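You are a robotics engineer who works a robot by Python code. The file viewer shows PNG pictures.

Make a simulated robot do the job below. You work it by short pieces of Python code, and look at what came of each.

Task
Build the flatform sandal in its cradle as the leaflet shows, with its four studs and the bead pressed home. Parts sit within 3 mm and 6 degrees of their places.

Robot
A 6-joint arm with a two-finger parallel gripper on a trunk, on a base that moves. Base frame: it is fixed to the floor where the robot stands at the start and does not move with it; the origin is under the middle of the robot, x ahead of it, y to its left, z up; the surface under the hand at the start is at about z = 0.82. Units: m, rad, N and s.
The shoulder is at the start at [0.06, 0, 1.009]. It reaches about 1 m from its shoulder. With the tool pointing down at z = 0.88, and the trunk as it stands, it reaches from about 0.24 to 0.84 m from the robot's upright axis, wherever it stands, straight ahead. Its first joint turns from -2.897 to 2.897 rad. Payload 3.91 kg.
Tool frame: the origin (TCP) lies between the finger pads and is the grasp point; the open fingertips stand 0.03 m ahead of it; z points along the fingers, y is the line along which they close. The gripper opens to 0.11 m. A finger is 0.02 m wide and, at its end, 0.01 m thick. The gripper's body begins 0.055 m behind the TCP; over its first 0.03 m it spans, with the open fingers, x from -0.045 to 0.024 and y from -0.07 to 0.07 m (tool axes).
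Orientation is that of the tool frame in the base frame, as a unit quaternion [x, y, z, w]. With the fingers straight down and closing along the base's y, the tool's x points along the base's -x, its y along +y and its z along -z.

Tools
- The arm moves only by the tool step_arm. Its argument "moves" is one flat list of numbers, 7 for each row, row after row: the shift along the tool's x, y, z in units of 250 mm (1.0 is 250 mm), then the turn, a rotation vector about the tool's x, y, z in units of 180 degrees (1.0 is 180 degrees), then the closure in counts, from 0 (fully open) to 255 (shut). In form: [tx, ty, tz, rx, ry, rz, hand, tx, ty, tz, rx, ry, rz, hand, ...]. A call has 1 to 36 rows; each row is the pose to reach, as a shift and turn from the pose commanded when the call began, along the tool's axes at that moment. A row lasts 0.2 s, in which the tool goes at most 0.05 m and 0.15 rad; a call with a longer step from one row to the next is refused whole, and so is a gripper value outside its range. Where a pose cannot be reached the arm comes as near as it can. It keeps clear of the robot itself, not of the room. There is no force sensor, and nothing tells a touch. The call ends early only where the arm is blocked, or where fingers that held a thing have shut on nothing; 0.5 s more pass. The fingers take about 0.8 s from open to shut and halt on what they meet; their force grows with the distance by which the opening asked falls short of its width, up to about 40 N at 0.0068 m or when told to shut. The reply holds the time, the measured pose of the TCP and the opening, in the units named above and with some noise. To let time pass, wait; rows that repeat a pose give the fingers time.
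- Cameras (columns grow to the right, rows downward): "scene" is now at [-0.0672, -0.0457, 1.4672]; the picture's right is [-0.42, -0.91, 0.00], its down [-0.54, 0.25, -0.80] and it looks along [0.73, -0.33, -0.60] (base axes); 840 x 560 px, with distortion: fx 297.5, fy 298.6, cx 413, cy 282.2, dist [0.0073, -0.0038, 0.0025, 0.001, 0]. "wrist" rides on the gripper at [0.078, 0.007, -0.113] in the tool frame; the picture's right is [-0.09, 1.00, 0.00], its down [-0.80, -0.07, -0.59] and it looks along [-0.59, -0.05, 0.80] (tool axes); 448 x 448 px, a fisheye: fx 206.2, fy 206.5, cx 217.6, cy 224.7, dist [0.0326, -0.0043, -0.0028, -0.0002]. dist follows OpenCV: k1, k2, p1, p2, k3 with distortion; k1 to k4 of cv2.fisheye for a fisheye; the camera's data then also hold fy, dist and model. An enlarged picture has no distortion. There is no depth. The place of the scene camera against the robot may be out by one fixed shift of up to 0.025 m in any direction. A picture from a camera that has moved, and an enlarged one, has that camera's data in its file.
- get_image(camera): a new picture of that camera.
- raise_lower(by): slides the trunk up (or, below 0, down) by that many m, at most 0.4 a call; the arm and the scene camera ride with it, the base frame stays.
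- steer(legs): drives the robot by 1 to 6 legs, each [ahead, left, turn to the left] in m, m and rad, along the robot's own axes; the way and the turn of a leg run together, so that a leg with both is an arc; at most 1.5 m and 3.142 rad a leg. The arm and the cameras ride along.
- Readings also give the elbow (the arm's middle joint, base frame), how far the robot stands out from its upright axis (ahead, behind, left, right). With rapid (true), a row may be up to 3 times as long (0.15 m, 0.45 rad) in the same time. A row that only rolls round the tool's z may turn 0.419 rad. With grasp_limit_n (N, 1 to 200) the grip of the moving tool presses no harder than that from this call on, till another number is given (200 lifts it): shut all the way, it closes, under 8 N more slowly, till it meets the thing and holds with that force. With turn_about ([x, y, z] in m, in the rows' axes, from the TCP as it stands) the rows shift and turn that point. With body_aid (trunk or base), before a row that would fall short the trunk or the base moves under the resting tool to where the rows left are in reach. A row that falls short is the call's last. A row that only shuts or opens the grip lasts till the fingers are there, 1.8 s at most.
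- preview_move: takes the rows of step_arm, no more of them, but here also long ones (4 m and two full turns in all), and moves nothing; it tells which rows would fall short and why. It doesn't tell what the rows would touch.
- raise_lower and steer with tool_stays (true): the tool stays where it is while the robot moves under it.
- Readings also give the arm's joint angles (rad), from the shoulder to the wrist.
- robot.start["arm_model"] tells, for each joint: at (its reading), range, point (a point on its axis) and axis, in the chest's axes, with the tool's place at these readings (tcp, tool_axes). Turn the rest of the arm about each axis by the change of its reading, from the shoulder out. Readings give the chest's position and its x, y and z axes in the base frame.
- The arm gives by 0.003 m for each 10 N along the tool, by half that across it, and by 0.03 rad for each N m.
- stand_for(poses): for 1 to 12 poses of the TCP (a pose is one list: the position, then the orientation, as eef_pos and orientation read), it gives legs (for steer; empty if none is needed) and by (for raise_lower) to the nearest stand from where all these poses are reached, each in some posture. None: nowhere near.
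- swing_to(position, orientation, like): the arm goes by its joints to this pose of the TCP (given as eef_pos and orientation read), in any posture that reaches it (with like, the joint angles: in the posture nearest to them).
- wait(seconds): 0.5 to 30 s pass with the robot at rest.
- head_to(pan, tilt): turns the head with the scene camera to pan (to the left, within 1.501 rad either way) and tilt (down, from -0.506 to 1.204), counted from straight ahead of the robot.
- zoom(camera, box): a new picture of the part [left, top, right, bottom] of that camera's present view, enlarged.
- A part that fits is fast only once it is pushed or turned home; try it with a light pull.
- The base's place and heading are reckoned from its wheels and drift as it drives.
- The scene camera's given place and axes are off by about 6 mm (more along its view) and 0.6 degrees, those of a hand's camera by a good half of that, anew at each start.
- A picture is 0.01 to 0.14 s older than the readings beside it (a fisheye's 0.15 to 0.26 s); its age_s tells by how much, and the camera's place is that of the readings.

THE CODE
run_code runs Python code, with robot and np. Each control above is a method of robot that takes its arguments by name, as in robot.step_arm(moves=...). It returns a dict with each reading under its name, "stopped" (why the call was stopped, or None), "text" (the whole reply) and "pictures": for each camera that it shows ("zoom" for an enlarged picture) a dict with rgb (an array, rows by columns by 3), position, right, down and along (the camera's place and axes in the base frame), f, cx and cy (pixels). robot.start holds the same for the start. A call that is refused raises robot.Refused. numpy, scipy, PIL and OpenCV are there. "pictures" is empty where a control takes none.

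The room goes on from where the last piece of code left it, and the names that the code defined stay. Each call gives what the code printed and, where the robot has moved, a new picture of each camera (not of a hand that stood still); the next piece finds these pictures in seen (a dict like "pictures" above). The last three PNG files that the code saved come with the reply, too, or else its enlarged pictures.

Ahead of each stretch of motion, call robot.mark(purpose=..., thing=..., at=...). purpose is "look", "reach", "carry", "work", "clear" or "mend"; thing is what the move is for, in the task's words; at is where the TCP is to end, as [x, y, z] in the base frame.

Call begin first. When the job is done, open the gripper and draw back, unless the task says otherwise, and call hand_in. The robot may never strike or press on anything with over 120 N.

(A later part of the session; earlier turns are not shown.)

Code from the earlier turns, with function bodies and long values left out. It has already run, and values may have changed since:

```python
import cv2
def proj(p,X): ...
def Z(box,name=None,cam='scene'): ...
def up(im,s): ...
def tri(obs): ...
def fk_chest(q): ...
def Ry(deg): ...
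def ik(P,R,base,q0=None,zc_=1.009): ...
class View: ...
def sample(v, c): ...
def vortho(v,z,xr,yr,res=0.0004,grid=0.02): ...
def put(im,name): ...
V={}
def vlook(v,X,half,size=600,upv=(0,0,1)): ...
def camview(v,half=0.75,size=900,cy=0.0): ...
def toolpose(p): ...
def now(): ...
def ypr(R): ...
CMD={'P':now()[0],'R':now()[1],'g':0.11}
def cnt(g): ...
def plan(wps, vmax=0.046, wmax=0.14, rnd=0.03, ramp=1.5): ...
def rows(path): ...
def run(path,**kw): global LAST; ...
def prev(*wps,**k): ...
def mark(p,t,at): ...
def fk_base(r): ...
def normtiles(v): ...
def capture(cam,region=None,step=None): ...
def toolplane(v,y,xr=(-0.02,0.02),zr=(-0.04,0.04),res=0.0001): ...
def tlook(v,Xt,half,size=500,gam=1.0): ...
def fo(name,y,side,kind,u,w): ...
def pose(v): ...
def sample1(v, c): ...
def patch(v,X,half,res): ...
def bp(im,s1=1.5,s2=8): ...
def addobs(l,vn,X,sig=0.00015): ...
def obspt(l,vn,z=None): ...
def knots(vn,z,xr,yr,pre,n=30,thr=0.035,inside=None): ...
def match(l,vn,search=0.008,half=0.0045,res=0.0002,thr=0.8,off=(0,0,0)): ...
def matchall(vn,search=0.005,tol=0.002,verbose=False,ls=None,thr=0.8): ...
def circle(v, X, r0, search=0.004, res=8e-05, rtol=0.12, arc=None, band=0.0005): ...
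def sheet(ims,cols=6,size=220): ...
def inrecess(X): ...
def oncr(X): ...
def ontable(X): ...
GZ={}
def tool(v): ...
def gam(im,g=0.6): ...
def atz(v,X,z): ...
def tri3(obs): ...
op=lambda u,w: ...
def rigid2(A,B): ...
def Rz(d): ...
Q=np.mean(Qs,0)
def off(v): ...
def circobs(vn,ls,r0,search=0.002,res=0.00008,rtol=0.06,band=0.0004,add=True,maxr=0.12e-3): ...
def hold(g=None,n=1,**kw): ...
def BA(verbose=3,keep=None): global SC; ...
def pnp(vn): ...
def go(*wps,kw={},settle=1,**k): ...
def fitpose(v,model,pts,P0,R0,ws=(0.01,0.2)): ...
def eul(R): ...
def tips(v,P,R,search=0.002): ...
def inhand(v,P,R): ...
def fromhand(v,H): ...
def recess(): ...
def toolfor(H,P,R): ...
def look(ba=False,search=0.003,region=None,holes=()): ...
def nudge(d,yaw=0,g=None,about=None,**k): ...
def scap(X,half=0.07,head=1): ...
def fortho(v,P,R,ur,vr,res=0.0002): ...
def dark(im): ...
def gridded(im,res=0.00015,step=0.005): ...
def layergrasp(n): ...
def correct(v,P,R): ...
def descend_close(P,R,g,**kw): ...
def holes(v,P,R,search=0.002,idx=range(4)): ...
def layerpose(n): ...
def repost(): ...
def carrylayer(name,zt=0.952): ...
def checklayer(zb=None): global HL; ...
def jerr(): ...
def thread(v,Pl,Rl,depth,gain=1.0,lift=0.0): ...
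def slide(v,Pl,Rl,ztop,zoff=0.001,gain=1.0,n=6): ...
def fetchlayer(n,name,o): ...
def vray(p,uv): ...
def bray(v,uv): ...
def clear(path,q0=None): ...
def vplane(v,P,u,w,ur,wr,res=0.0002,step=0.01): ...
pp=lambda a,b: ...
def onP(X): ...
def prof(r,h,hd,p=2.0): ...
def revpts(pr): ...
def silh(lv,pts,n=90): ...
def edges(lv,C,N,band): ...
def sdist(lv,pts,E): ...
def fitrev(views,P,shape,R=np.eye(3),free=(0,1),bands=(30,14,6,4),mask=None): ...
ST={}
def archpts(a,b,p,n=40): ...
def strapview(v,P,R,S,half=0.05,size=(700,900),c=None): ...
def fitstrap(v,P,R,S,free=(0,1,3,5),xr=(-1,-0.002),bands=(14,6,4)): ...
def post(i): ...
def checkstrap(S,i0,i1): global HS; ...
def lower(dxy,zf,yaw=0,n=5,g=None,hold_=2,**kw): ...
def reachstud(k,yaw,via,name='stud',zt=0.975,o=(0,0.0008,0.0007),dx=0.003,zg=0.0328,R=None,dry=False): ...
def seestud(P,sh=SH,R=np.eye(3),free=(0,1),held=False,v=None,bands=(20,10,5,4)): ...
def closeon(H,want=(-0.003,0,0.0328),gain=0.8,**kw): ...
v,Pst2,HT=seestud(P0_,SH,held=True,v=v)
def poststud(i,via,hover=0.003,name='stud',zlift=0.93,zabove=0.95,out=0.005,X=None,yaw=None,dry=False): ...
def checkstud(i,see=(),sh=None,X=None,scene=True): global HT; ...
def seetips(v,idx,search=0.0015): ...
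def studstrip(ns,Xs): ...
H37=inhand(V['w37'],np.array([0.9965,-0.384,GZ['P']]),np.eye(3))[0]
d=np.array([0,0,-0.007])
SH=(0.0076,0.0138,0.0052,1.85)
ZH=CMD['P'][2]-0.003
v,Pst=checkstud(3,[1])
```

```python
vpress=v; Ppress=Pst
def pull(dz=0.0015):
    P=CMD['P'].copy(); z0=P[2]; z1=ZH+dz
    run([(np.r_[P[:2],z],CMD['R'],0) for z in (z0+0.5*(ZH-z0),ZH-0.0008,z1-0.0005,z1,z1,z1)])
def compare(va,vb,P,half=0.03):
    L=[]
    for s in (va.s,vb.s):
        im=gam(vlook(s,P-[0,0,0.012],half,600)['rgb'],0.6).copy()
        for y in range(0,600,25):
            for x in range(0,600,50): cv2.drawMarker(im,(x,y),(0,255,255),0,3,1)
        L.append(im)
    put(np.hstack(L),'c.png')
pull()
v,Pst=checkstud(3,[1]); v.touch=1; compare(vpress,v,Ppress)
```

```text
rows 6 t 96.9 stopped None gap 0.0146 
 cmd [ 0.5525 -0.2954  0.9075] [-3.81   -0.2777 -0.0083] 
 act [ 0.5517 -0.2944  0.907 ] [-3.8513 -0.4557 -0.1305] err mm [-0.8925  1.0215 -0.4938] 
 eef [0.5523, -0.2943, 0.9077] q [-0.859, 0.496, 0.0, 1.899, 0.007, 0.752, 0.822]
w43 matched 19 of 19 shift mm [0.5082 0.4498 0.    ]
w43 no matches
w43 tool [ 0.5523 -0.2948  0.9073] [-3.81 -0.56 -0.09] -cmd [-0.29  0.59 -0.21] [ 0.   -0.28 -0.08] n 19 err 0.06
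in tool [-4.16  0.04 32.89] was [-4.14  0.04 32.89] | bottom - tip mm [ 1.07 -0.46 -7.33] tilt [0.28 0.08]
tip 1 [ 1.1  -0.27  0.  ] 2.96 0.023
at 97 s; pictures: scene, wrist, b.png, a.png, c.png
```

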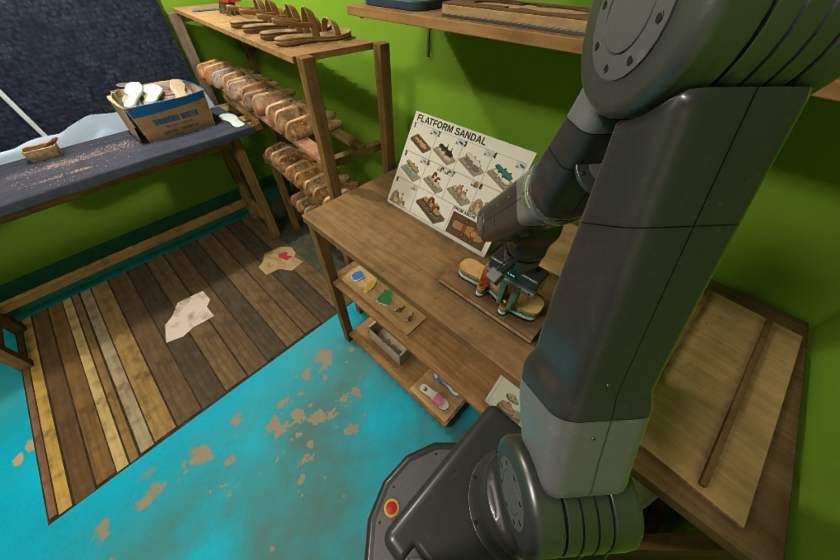

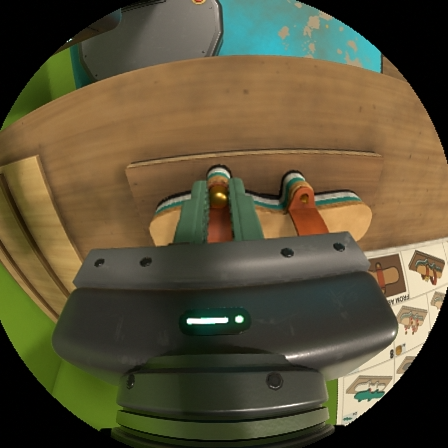

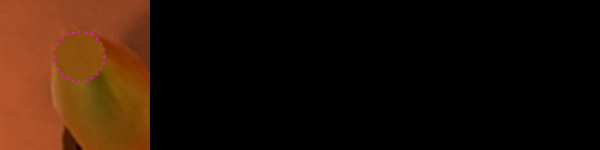

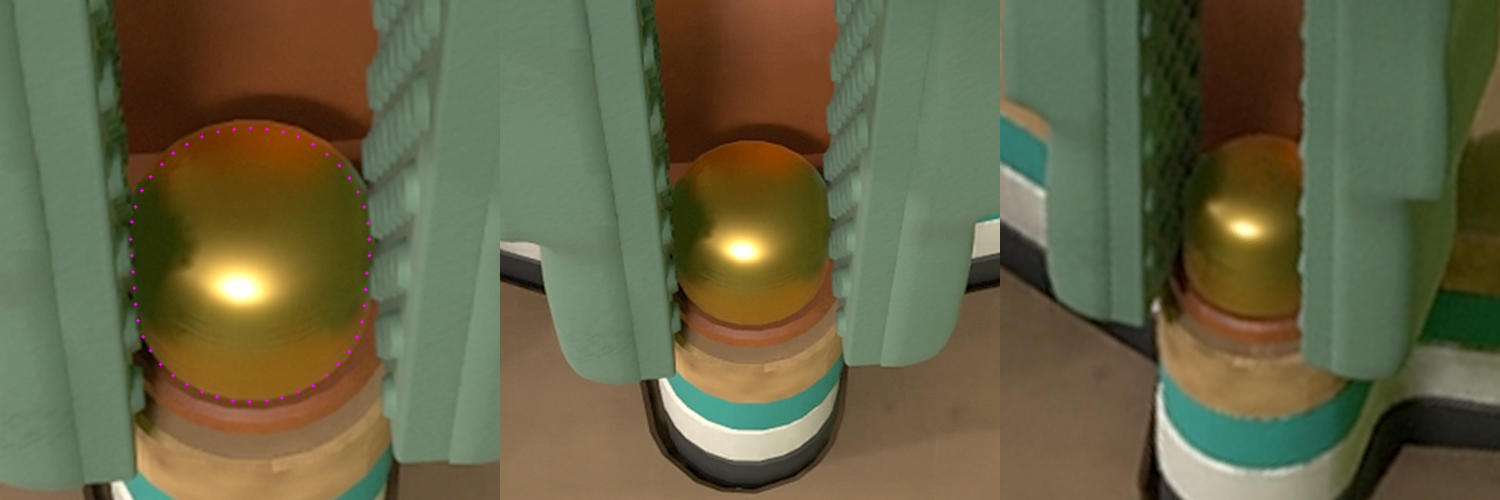

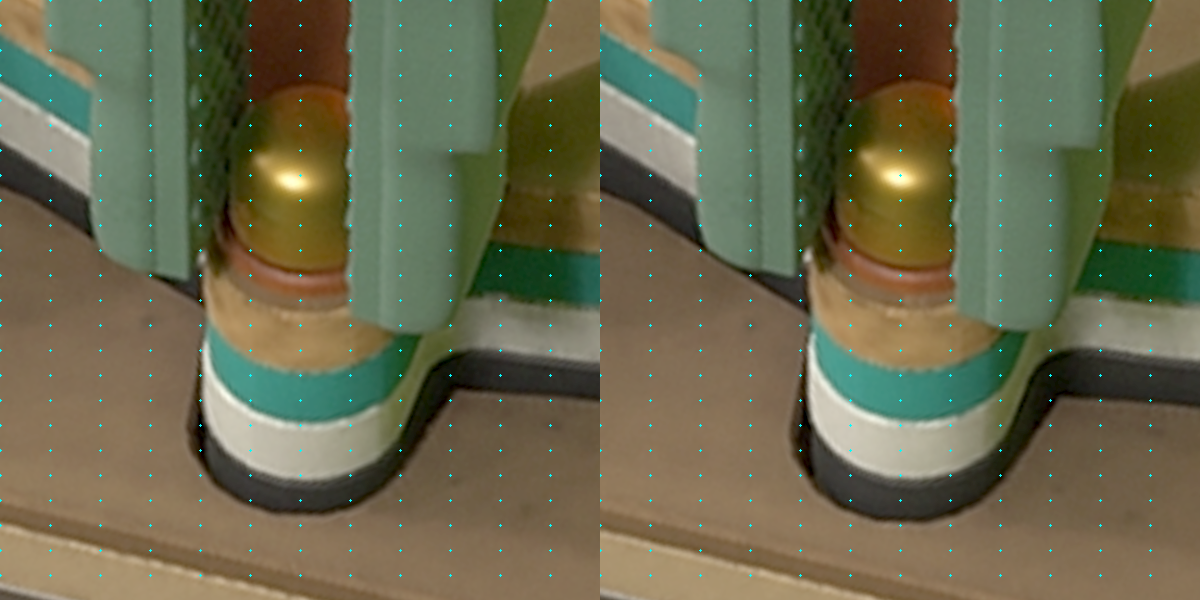

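```python
def letgo(name='stud',g=0.028):
    mark('clear',name,np.r_[CMD['P'][:2],ZH]); P=np.r_[CMD['P'][:2],ZH]; run([(P,CMD['R'],0),(P,CMD['R'],g)])
def tipnow(v,i):
    c=circle(v,post(i),0.0015,0.002,0.00005,0.06,band=0.0002); print('tip',i,c[0],((c[0]-post(i))*1e3).round(2),round(c[1]*2e3,2),round(c[2]*1e3,3)); return c[0],c[3]
def seated(v,P,sh=None):
    sh=sh or SH; v.s=scap(P,0.02)
    put(np.hstack([gam(vlook(v,P,0.025,500)['rgb'],0.7),gam(vlook(v.s,P,0.025,500)['rgb'],0.7)]),'c.png')
letgo()
v=look(); T1,im=tipnow(v,1); put(im,'b.png'); seated(v,Ppress)
reachstud('B',-3.8,[((0.60,-0.35,0.965),None,0.03)],zt=0.965,o=(0.0002,0.0014,0.0003))
v,Pst,HT=seestud(ST['B'][0],SH)
```

```text
rows 2 t 98.1 stopped None gap 0.0276 
 cmd [ 0.5525 -0.2954  0.906 ] [-3.81   -0.2777 -0.0083] 
 act [ 0.5512 -0.2961  0.9063] [-3.8353 -0.4787 -0.0884] err mm [-1.3347 -0.6738  0.2663] 
 eef [0.5522, -0.2944, 0.9072] q [-0.859, 0.497, 0.0, 1.899, 0.005, 0.75, 0.822]
w44 matched 19 of 19 shift mm [0.2628 0.6169 0.    ]
w44 no matches
w44 tool [ 0.5522 -0.2954  0.9067] [-3.81 -0.57 -0.14] -cmd [-0.35  0.05  0.66] [ 0.   -0.29 -0.13] n 19 err 0.07
tip 1 [ 0.5696 -0.2241  0.8817] [ 0.33 -0.59  0.  ] 2.97 0.032
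clear leaflet/wall/shelf [0.148 0.024 0.055] ikerr 0.0 j7 0.23 0.82 elbow min 0.44 rows 15
rows 18 t 102.2 stopped None gap 0.0276 
 cmd [ 0.9851 -0.4413  0.8607] [-3.8  0.   0. ] 
 act [ 0.9852 -0.4408  0.8619] [-3.7469 -0.0088 -0.0234] err mm [0.0559 0.5173 1.2197] 
 eef [0.9858, -0.4399, 0.8607] q [-0.269, 1.274, 0.0, 0.482, 0.0, 1.384, 0.236]
w45 matched 13 of 13 shift mm [0.5164 0.381  0.    ]
w45 no matches
w45 tool [ 0.9849 -0.4409  0.8612] [-3.8  -0.04 -0.06] -cmd [-0.2   0.49  0.55] [ 0.   -0.04 -0.06] n 13 err 0.04
stud [ 0.9881 -0.4401  0.8282] err 0.04 in tool [-3.2   0.98 33.05]
at 102 s; pictures: scene, wrist, b.png, c.png, a.png
```

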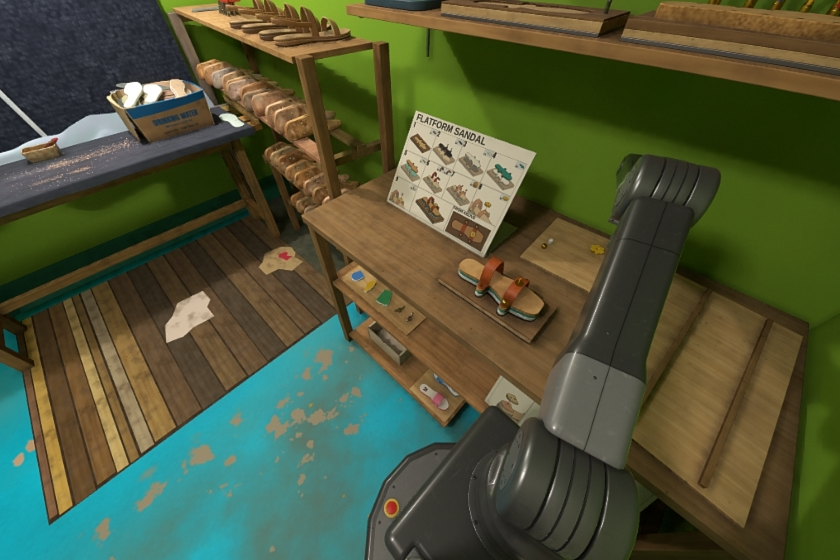

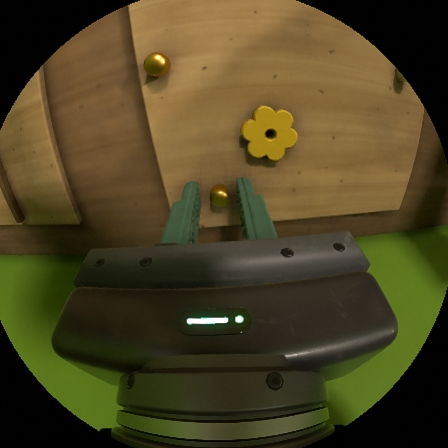

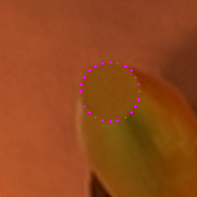

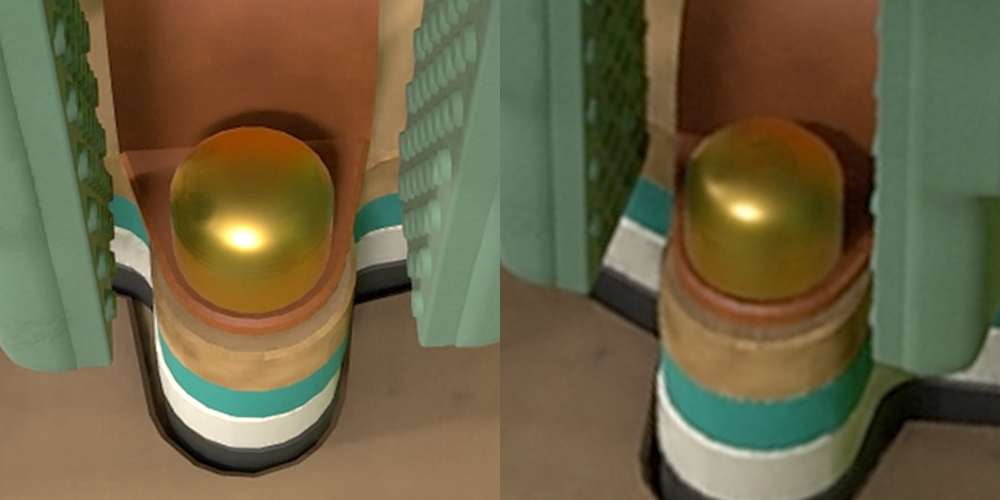

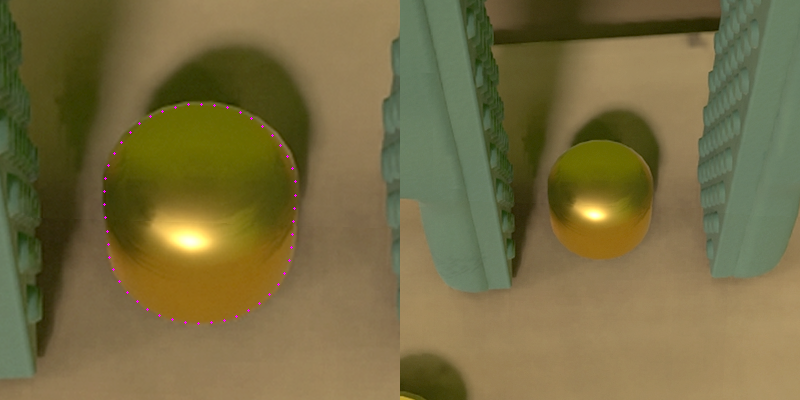

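```python
def grabstud(Pst,H,sh=None,want=(-0.003,0,0.0328)):
    closeon(H,want,gain=0.6)
    v=look(); Pt,Rt=tool(v); P0_=Pst-Rt[:,1]*((Pst-Pt)@Rt[:,1]); return seestud(P0_,sh or SH,held=True,v=v)
v,Pst2,HT=grabstud(Pst,HT)
NS=[6]
def slook(region=(430,235,570,345)):
    NS[0]+=1; n='s%d'%NS[0]; s=V[n]=capture('scene',region); s.name=n; s.head=1; s.o,s.R=pose(V['s6']); matchall(n,0.002,0.001); pnp(n); return s
s=slook()
put(np.hstack([gam(vlook(s,(0.6,-0.26,0.885),0.085,(900,700))['rgb'],0.7),cv2.resize(gam(patch(s,T1,0.005,0.00005),0.6),(700,700))]),'b.png')
```

```text
rows 2 t 103.1 stopped None gap 0.0142 
 cmd [ 0.9853 -0.4408  0.8605] [-3.8  0.   0. ] 
 act [ 0.9837 -0.4414  0.8611] [-3.8581 -0.1374 -0.072 ] err mm [-1.5806 -0.6074  0.6056] 
 eef [0.985, -0.4405, 0.8619] q [-0.269, 1.274, 0.0, 0.482, -0.002, 1.386, 0.237]
w46 matched 13 of 13 shift mm [ 0.339  -0.1168  0.    ]
w46 no matches
w46 tool [ 0.9846 -0.4402  0.8613] [-3.79 -0.11 -0.09] -cmd [-0.66  0.56  0.77] [ 0.01 -0.11 -0.09] n 13 err 0.04
stud [ 0.9882 -0.4406  0.8282] err 0.004 in tool [-3.73 -0.06 33.12]
s7 matched 20 of 20 shift mm [ 0.2373 -0.6751  0.    ]
at 103 s; pictures: scene, wrist, a.png, b.png
```

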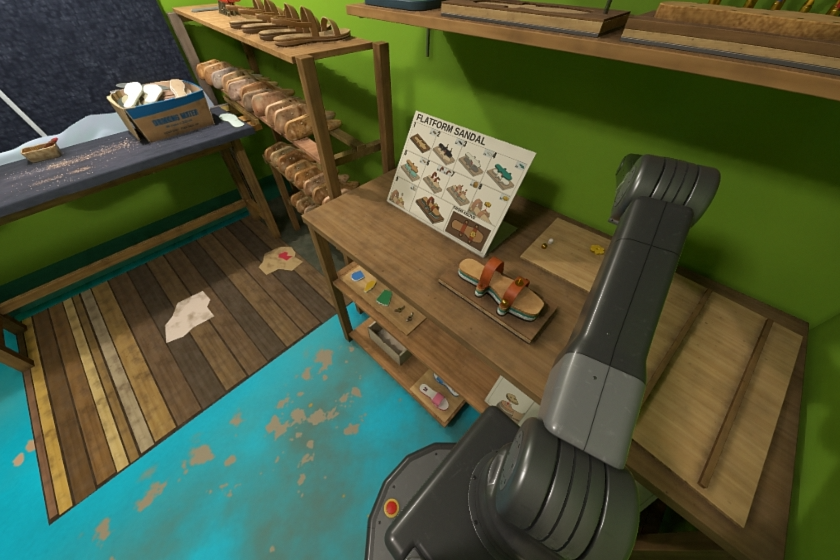

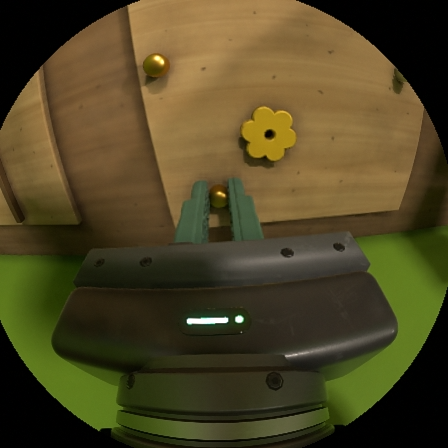

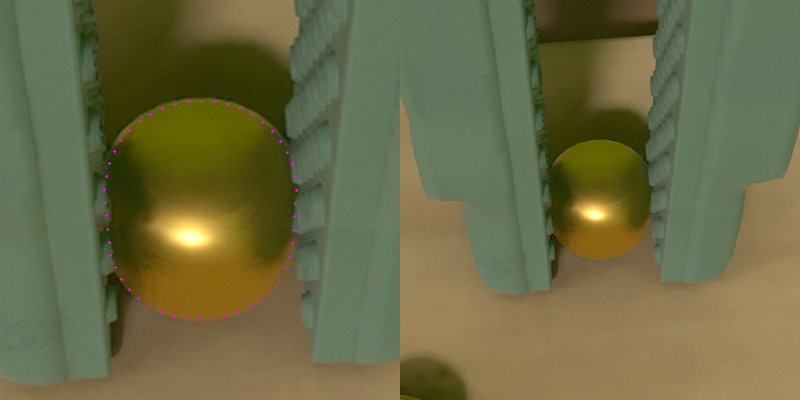

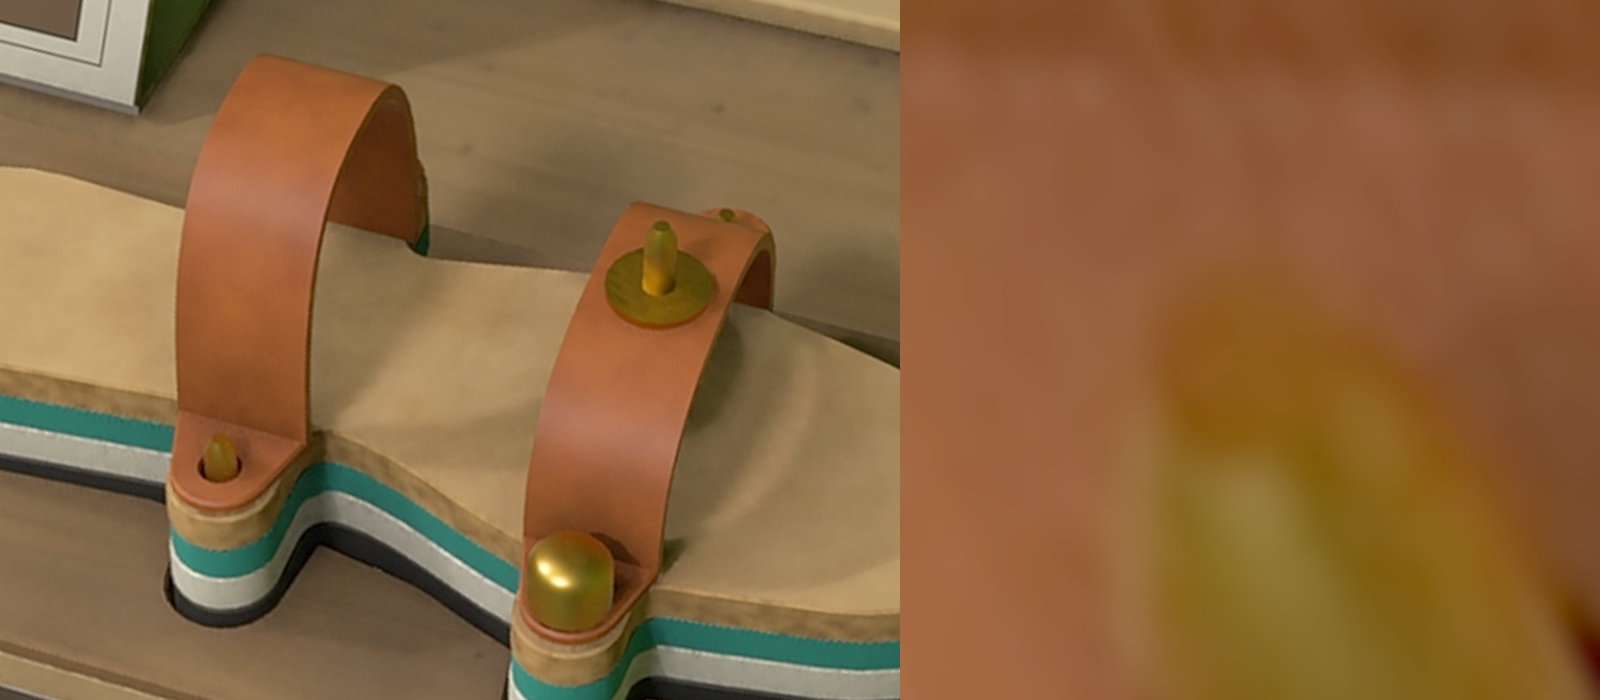

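```python
COFF=np.array([-0.0008,0.0005,0.0009])
poststud(1,[((0.70,-0.295,0.987),None,None)],zabove=0.987,X=T1,out=0.006)
v,Pst=checkstud(1,X=T1)
```

```text
clear leaflet/wall/shelf [0.089 0.024 0.048] ikerr 0.0 j7 0.23 0.93 elbow min 0.44 rows 16
rows 19 t 107.7 stopped None gap 0.0142 
 cmd [ 0.5668 -0.2242  0.9169] [-3.81   -0.1128 -0.0944] 
 act [ 0.564  -0.2253  0.9182] [-3.7666 -0.1219 -0.1253] err mm [-2.7675 -1.0185  1.24  ] 
 eef [0.565, -0.2249, 0.9189] q [-0.96, 0.557, 0.0, 1.74, 0.0, 0.845, 0.927]
w47 matched 19 of 21 shift mm [0.4347 0.0522 0.    ]
w47 matched 1 of 1 shift mm [-0.4273  0.4747  0.    ]
w47 tool [ 0.5651 -0.2242  0.919 ] [-3.75 -0.11 -0.15] -cmd [-1.7   0.02  2.04] [ 0.06 -0.   -0.06] n 20 err 0.12
in tool [-3.64 -0.09 33.12] was [-3.73 -0.06 33.12] | bottom - tip mm [-0.99 -0.53  4.14] tilt [0.   0.06]
at 108 s; pictures: scene, wrist, a.png
```

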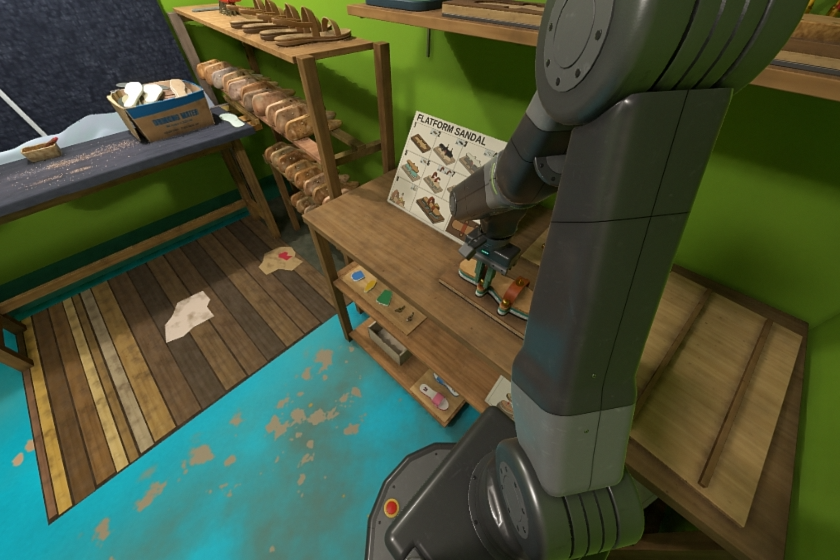

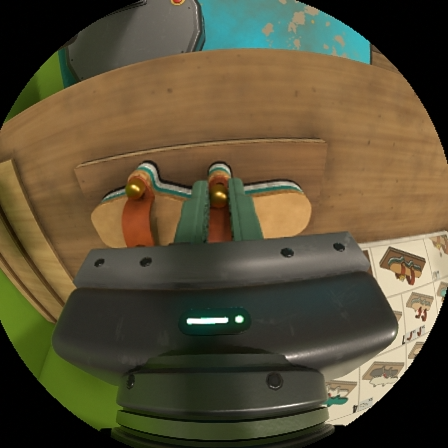

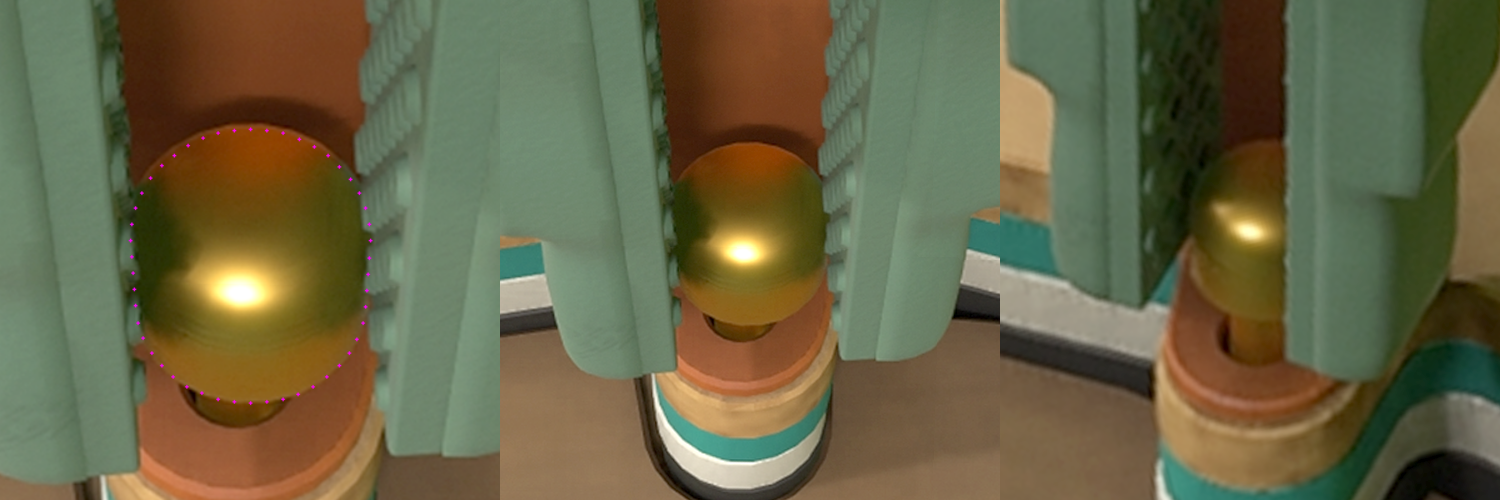

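```python
lower([0.0005,0.0004],CMD['P'][2]-0.0072,n=5)
v,Pst=checkstud(1,X=T1); v.touch=1
```

```text
rows 7 t 109.2 stopped None gap 0.0142 
 cmd [ 0.5673 -0.2238  0.9097] [-3.81   -0.1128 -0.0944] 
 act [ 0.5651 -0.2233  0.9112] [-3.7875 -0.089  -0.1988] err mm [-2.2071  0.5082  1.5003] 
 eef [0.566, -0.2221, 0.9103] q [-0.96, 0.574, 0.0, 1.74, -0.002, 0.827, 0.929]
w48 matched 19 of 19 shift mm [0.301  0.2427 0.    ]
w48 no matches
w48 tool [ 0.5662 -0.2231  0.911 ] [-3.74 -0.13 -0.17] -cmd [-1.09  0.76  1.33] [ 0.07 -0.02 -0.08] n 19 err 0.09
in tool [-3.81 -0.12 33.12] was [-3.73 -0.06 33.12] | bottom - tip mm [ 0.28  0.57 -3.78] tilt [0.02 0.08]
at 109 s; pictures: scene, wrist, a.png
```

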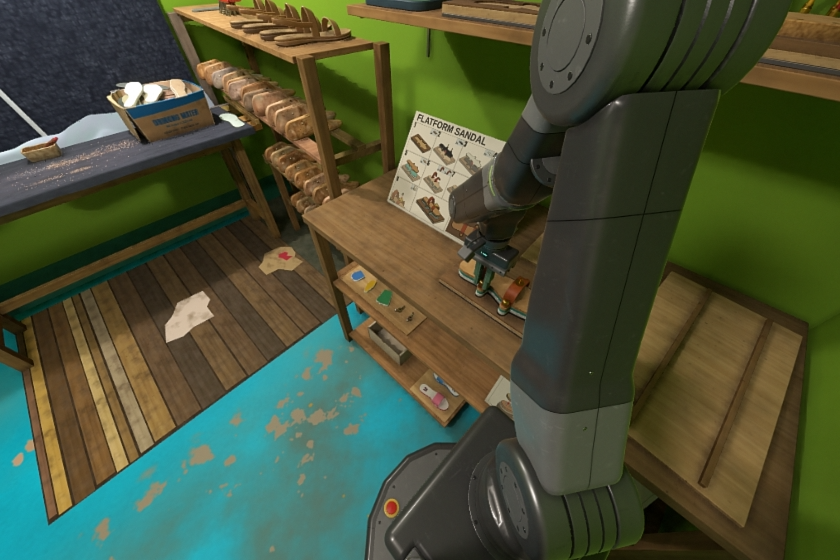

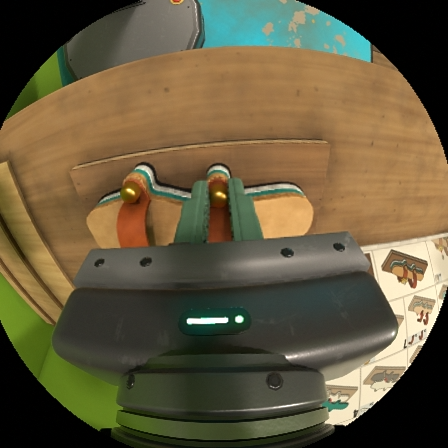

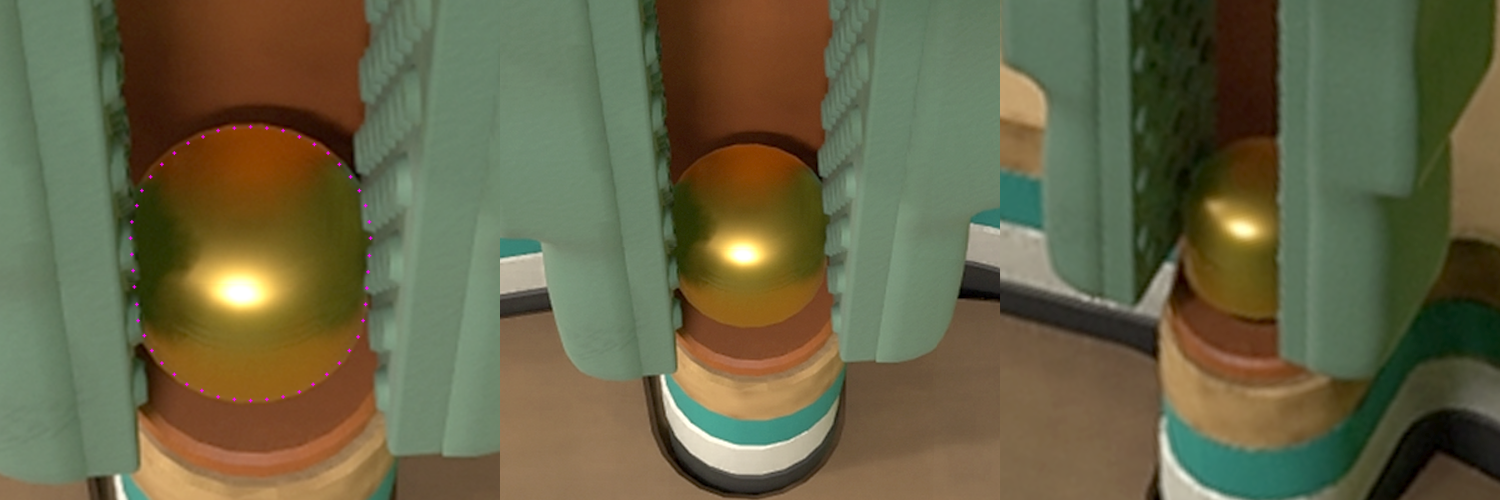

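```python
def press(dxy,X,name='stud',home=-0.0076,over=0.0078,zoff=0.001):
    global ZH
    ZH=X[2]+home-(CMD['R']@HT[0])[2]-zoff
    mark('work',name,np.r_[CMD['P'][:2],ZH]); lower(dxy,ZH-over,n=5)
press([-0.0005,-0.0004],T1)
v,Pst=checkstud(1,X=T1); v.touch=1; vpress=v; Ppress=Pst
```

```text
rows 7 t 110.7 stopped None gap 0.0142 
 cmd [ 0.5668 -0.2242  0.8984] [-3.81   -0.1128 -0.0944] 
 act [ 0.5647 -0.2236  0.9089] [-3.741   0.1454  0.1051] err mm [-2.1351  0.6702 10.4524] 
 eef [0.5659, -0.2224, 0.9063] q [-0.96, 0.583, 0.0, 1.745, -0.002, 0.81, 0.929]
w49 matched 6 of 12 shift mm [-1.4449 -2.9026  0.    ]
w49 matched 12 of 13 shift mm [-0.1665  0.3257  0.    ]
w49 tool [ 0.5657 -0.2235  0.9074] [-3.73  0.15  0.05] -cmd [-1.06  0.77  8.97] [0.08 0.26 0.15] n 18 err 0.07
in tool [-3.81 -0.07 33.12] was [-3.73 -0.06 33.12] | bottom - tip mm [-0.03  0.35 -7.42] tilt [-0.26 -0.15]
at 111 s; pictures: scene, wrist, a.png
```

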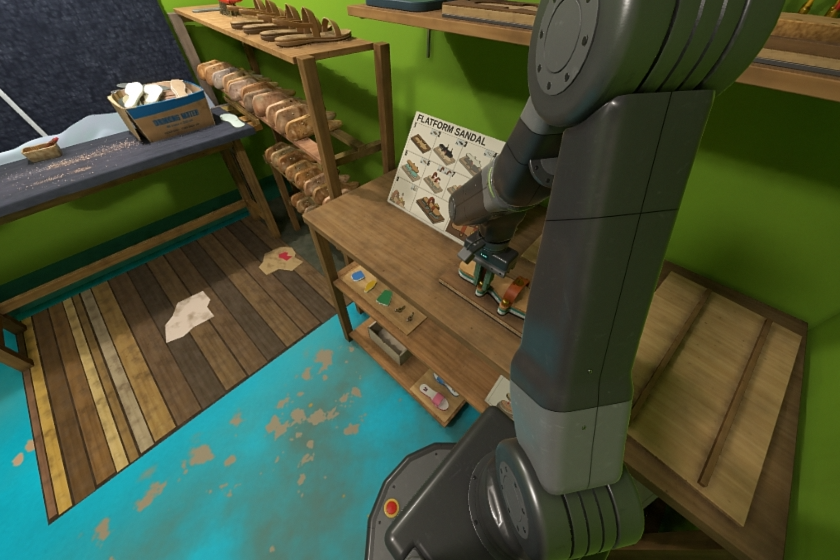

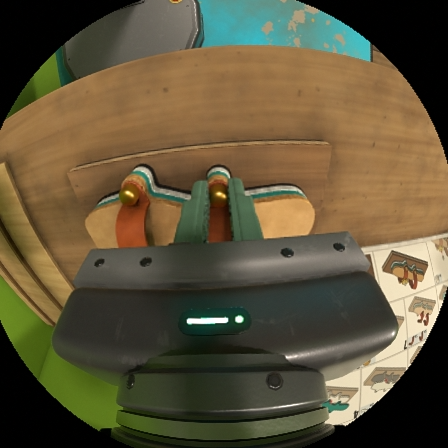

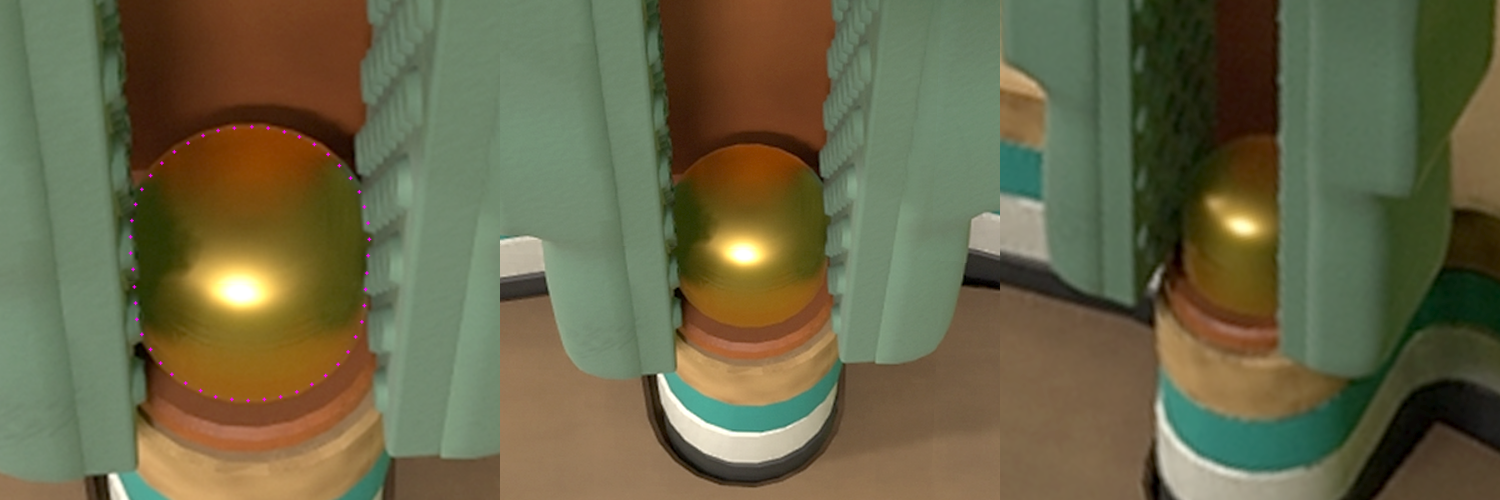

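```python
def pullcheck(X,dz=0.0025,sh=None):
    pull(dz); v,P=checkstud(None,X=X,sh=sh); v.touch=1; print('rise mm',((P-Ppress)*1e3).round(2))
    L=[]
    for vv in (vpress,v):
        im=tlook(vv,HT[0]+[0,0,0.008],0.024,(600,700),0.6)['rgb'].copy()
        for y in range(0,700,25):
            for x in range(0,600,50): cv2.drawMarker(im,(x,y),(0,255,255),0,3,1)
        L.append(im)
    put(np.hstack(L),'c.png'); return v,P
v,Pst=pullcheck(T1)
```

```text
rows 6 t 112.0 stopped None gap 0.0142 
 cmd [ 0.5668 -0.2242  0.9087] [-3.81   -0.1128 -0.0944] 
 act [ 0.5656 -0.2239  0.9095] [-3.9037 -0.1593 -0.0007] err mm [-1.1707  0.3422  0.7631] 
 eef [0.5654, -0.2231, 0.9079] q [-0.96, 0.579, 0.0, 1.745, 0.003, 0.819, 0.927]
w50 matched 19 of 19 shift mm [0.5308 0.0902 0.    ]
w50 no matches
w50 tool [ 0.5659 -0.2232  0.908 ] [-3.8  -0.18 -0.06] -cmd [-0.9   1.07 -0.71] [ 0.01 -0.07  0.04] n 19 err 0.1
in tool [-3.74  0.01 33.12] was [-3.73 -0.06 33.12] | bottom - tip mm [-0.11  0.67 -6.82] tilt [ 0.07 -0.04]
rise mm [-0.08  0.32  0.6 ]
at 112 s; pictures: scene, wrist, a.png, c.png
```

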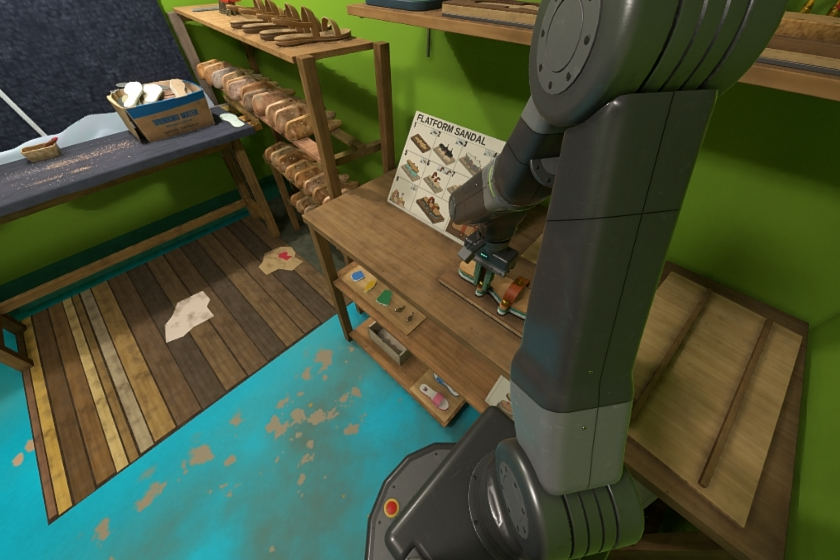

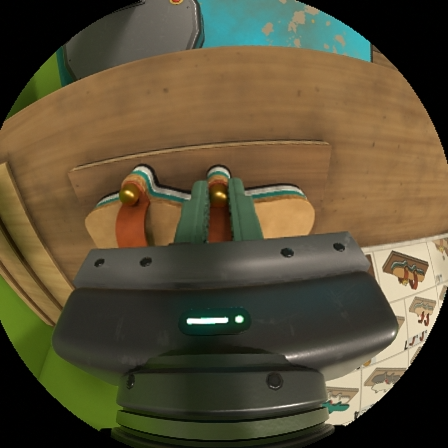

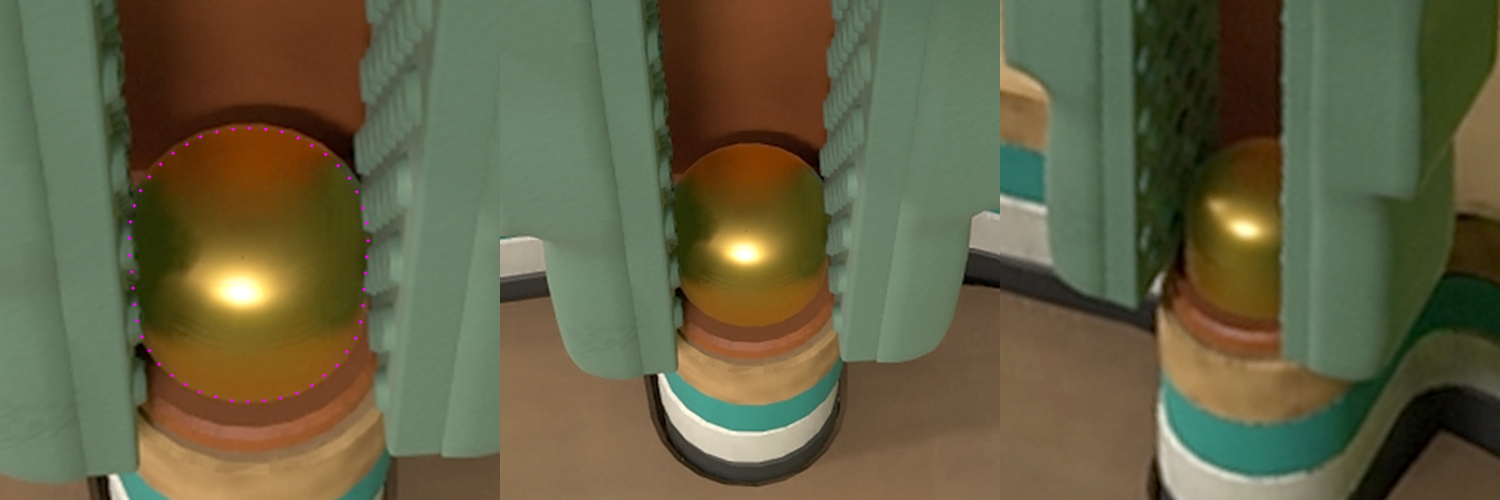

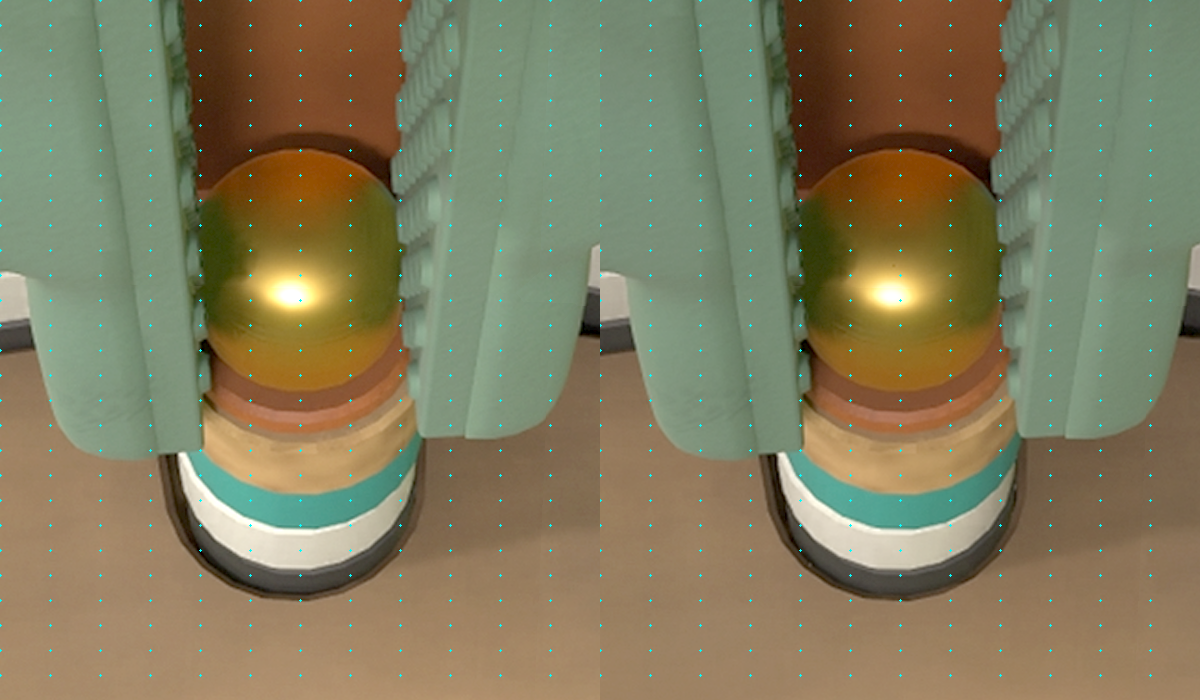

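```python
nudge(np.array([0,0,0.0018]),settle=3)
def pullsee(X,sh=None):
    v,P=checkstud(None,X=X,sh=sh); v.touch=1; print('rise mm',((P-Ppress)*1e3).round(2))
    L=[]
    for vv in (vpress,v):
        im=tlook(vv,HT[0]+[0,0,0.008],0.024,(600,700),0.6)['rgb'].copy()
        for y in range(0,700,25):
            for x in range(0,600,50): cv2.drawMarker(im,(x,y),(0,255,255),0,3,1)
        L.append(im)
    put(np.hstack(L),'c.png'); return v,P
v,Pst=pullsee(T1)
```

```text
rows 4 t 112.9 stopped None gap 0.0142 
 cmd [ 0.5668 -0.2242  0.9105] [-3.81   -0.1128 -0.0944] 
 act [ 0.5664 -0.2239  0.9093] [-3.8422 -0.1266  0.1158] err mm [-0.3929  0.3552 -1.2175] 
 eef [0.5664, -0.223, 0.9082] q [-0.958, 0.576, 0.0, 1.744, 0.003, 0.822, 0.923]
w51 matched 19 of 20 shift mm [0.4516 0.393  0.    ]
w51 no matches
w51 tool [ 0.5664 -0.2236  0.9096] [-3.79 -0.21  0.05] -cmd [-0.36  0.62 -0.89] [ 0.02 -0.1   0.14] n 19 err 0.09
in tool [-3.71 -0.08 33.12] was [-3.73 -0.06 33.12] | bottom - tip mm [ 0.37  0.2  -5.2 ] tilt [ 0.1  -0.14]
rise mm [ 0.4  -0.15  2.22]
at 113 s; pictures: scene, wrist, a.png, c.png
```

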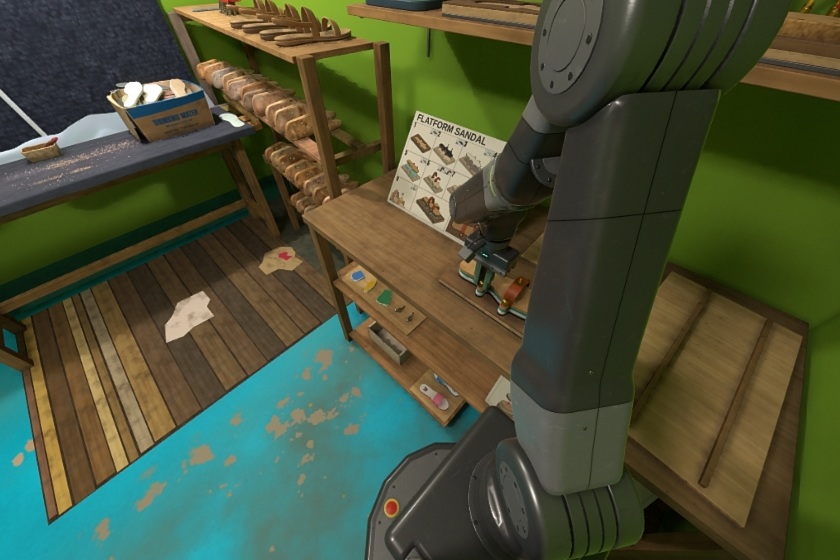

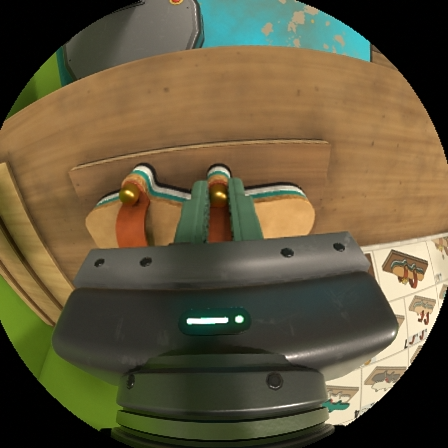

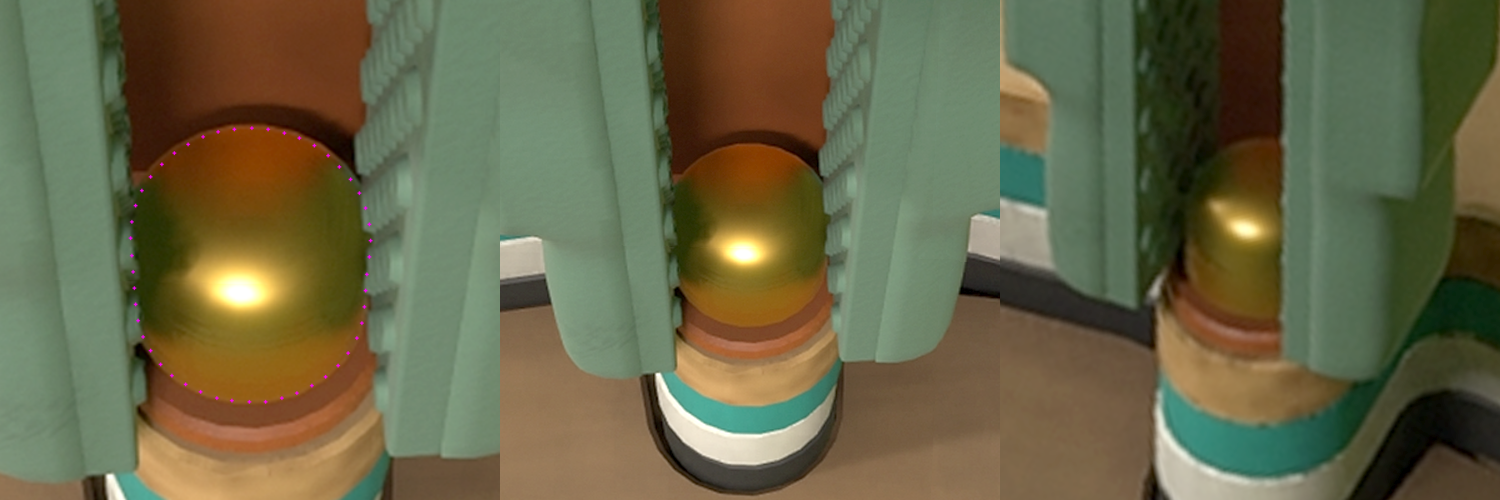

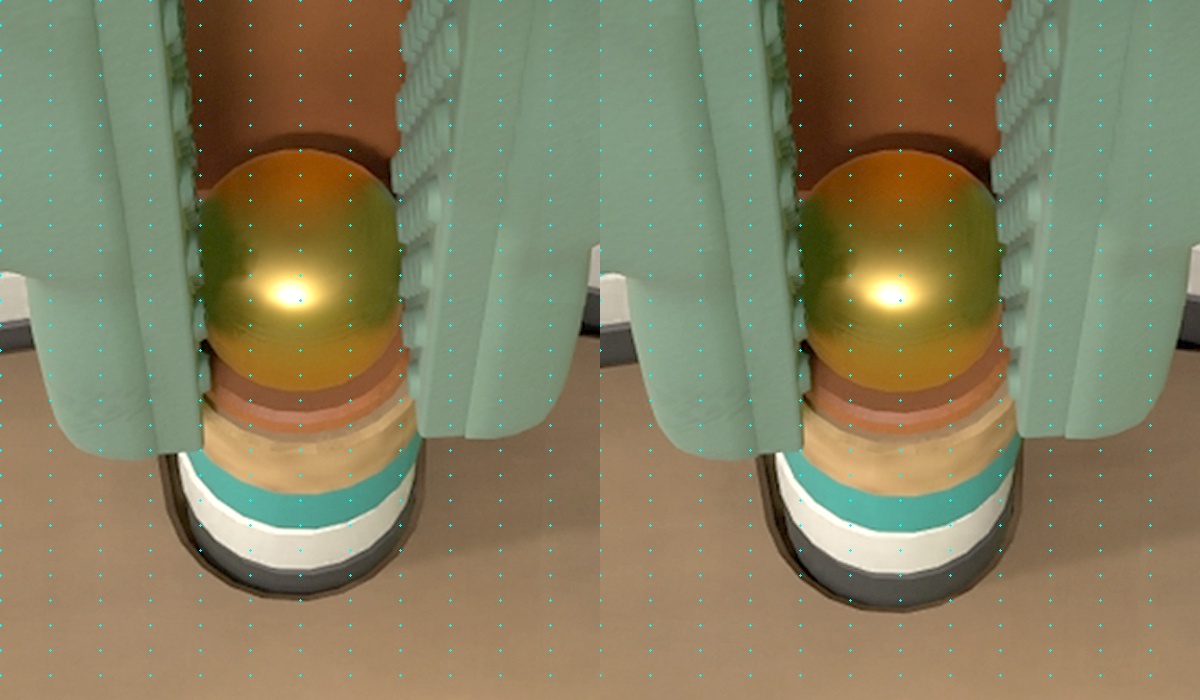

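```python
def letgo(name='stud',g=0.028):
    mark('clear',name,np.r_[CMD['P'][:2],ZH]); P=np.r_[CMD['P'][:2],ZH]; run([((P+CMD['P'])/2,CMD['R'],0),(P,CMD['R'],0),(P,CMD['R'],g)])
letgo()
v=look(); seated(v,Ppress)
def fitstuds(v,idx):
    out={};ims=[]
    for i in idx:
        P,_,e,im=fitrev([v],post(i)-[0,0,0.0075],SH,bands=(14,7,4),mask=lambda N:N[:,1]>-0.3); out[i]=P; ims+=im; print('stud',i,P,((P-post(i))*1e3).round(2))
    put(sheet(ims,4,300),'b.png'); return out
F=fitstuds(v,[1,3]); print(rigid2(Q[[1,3]],[F[1],F[3]]))
reachstud('C',86.2,[((0.68,-0.31,0.99),Ry(30),0.03)],zt=0.99,o=(-0.0002,0.0008,0.0005))
v,Pst,HT=seestud(ST['C'][0],SH)
```

```text
rows 3 t 114.0 stopped None gap 0.0282 
 cmd [ 0.5668 -0.2242  0.9062] [-3.81   -0.1128 -0.0944] 
 act [ 0.5659 -0.2238  0.9089] [-3.8147 -0.1744 -0.164 ] err mm [-0.8815  0.4399  2.6779] 
 eef [0.5661, -0.2227, 0.9079] q [-0.96, 0.581, 0.0, 1.745, 0.0, 0.817, 0.929]
w52 matched 19 of 20 shift mm [ 0.5541 -0.4231  0.    ]
w52 no matches
w52 tool [ 0.5659 -0.2231  0.9075] [-3.79 -0.08 -0.12] -cmd [-0.94  1.18  1.32] [ 0.02  0.03 -0.02] n 19 err 0.1
stud 1 [ 0.5695 -0.2235  0.8742] [ 0.18  0.03 -7.5 ]
stud 3 [ 0.5551 -0.2943  0.8742] [ 0.07  0.33 -7.5 ]
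(np.float64(-3.9449213076126366), array([ 0.6118, -0.2263]), array([[ 0.027 ,  0.1328],
       [-0.027 , -0.1328]]))
clear leaflet/wall/shelf [0.142 0.092 0.057] ikerr 0.0 j7 -1.35 0.92 elbow min 0.98 rows 17
rows 20 t 118.8 stopped None gap 0.0282 
 cmd [ 0.8866 -0.4682  0.8605] [86.2  0.   0. ] 
 act [ 0.8864 -0.4675  0.8622] [86.148   0.0333  0.0553] err mm [-0.1922  0.6128  1.7086] 
 eef [0.8862, -0.467, 0.8619] q [-0.253, 1.026, 0.0, 1.012, 0.002, 1.103, -1.351]
w53 matched 14 of 14 shift mm [0.4563 0.6264 0.    ]
w53 matched 1 of 1 shift mm [0.2704 0.0168 0.    ]
w53 tool [ 0.8864 -0.4681  0.8618] [86.18 -0.06  0.05] -cmd [-0.16  0.07  1.29] [-0.02 -0.06  0.05] n 15 err 0.05
stud [ 0.8867 -0.4647  0.8282] err 0.046 in tool [-3.35 -0.09 33.59]
at 119 s; pictures: scene, wrist, c.png, b.png, a.png
```

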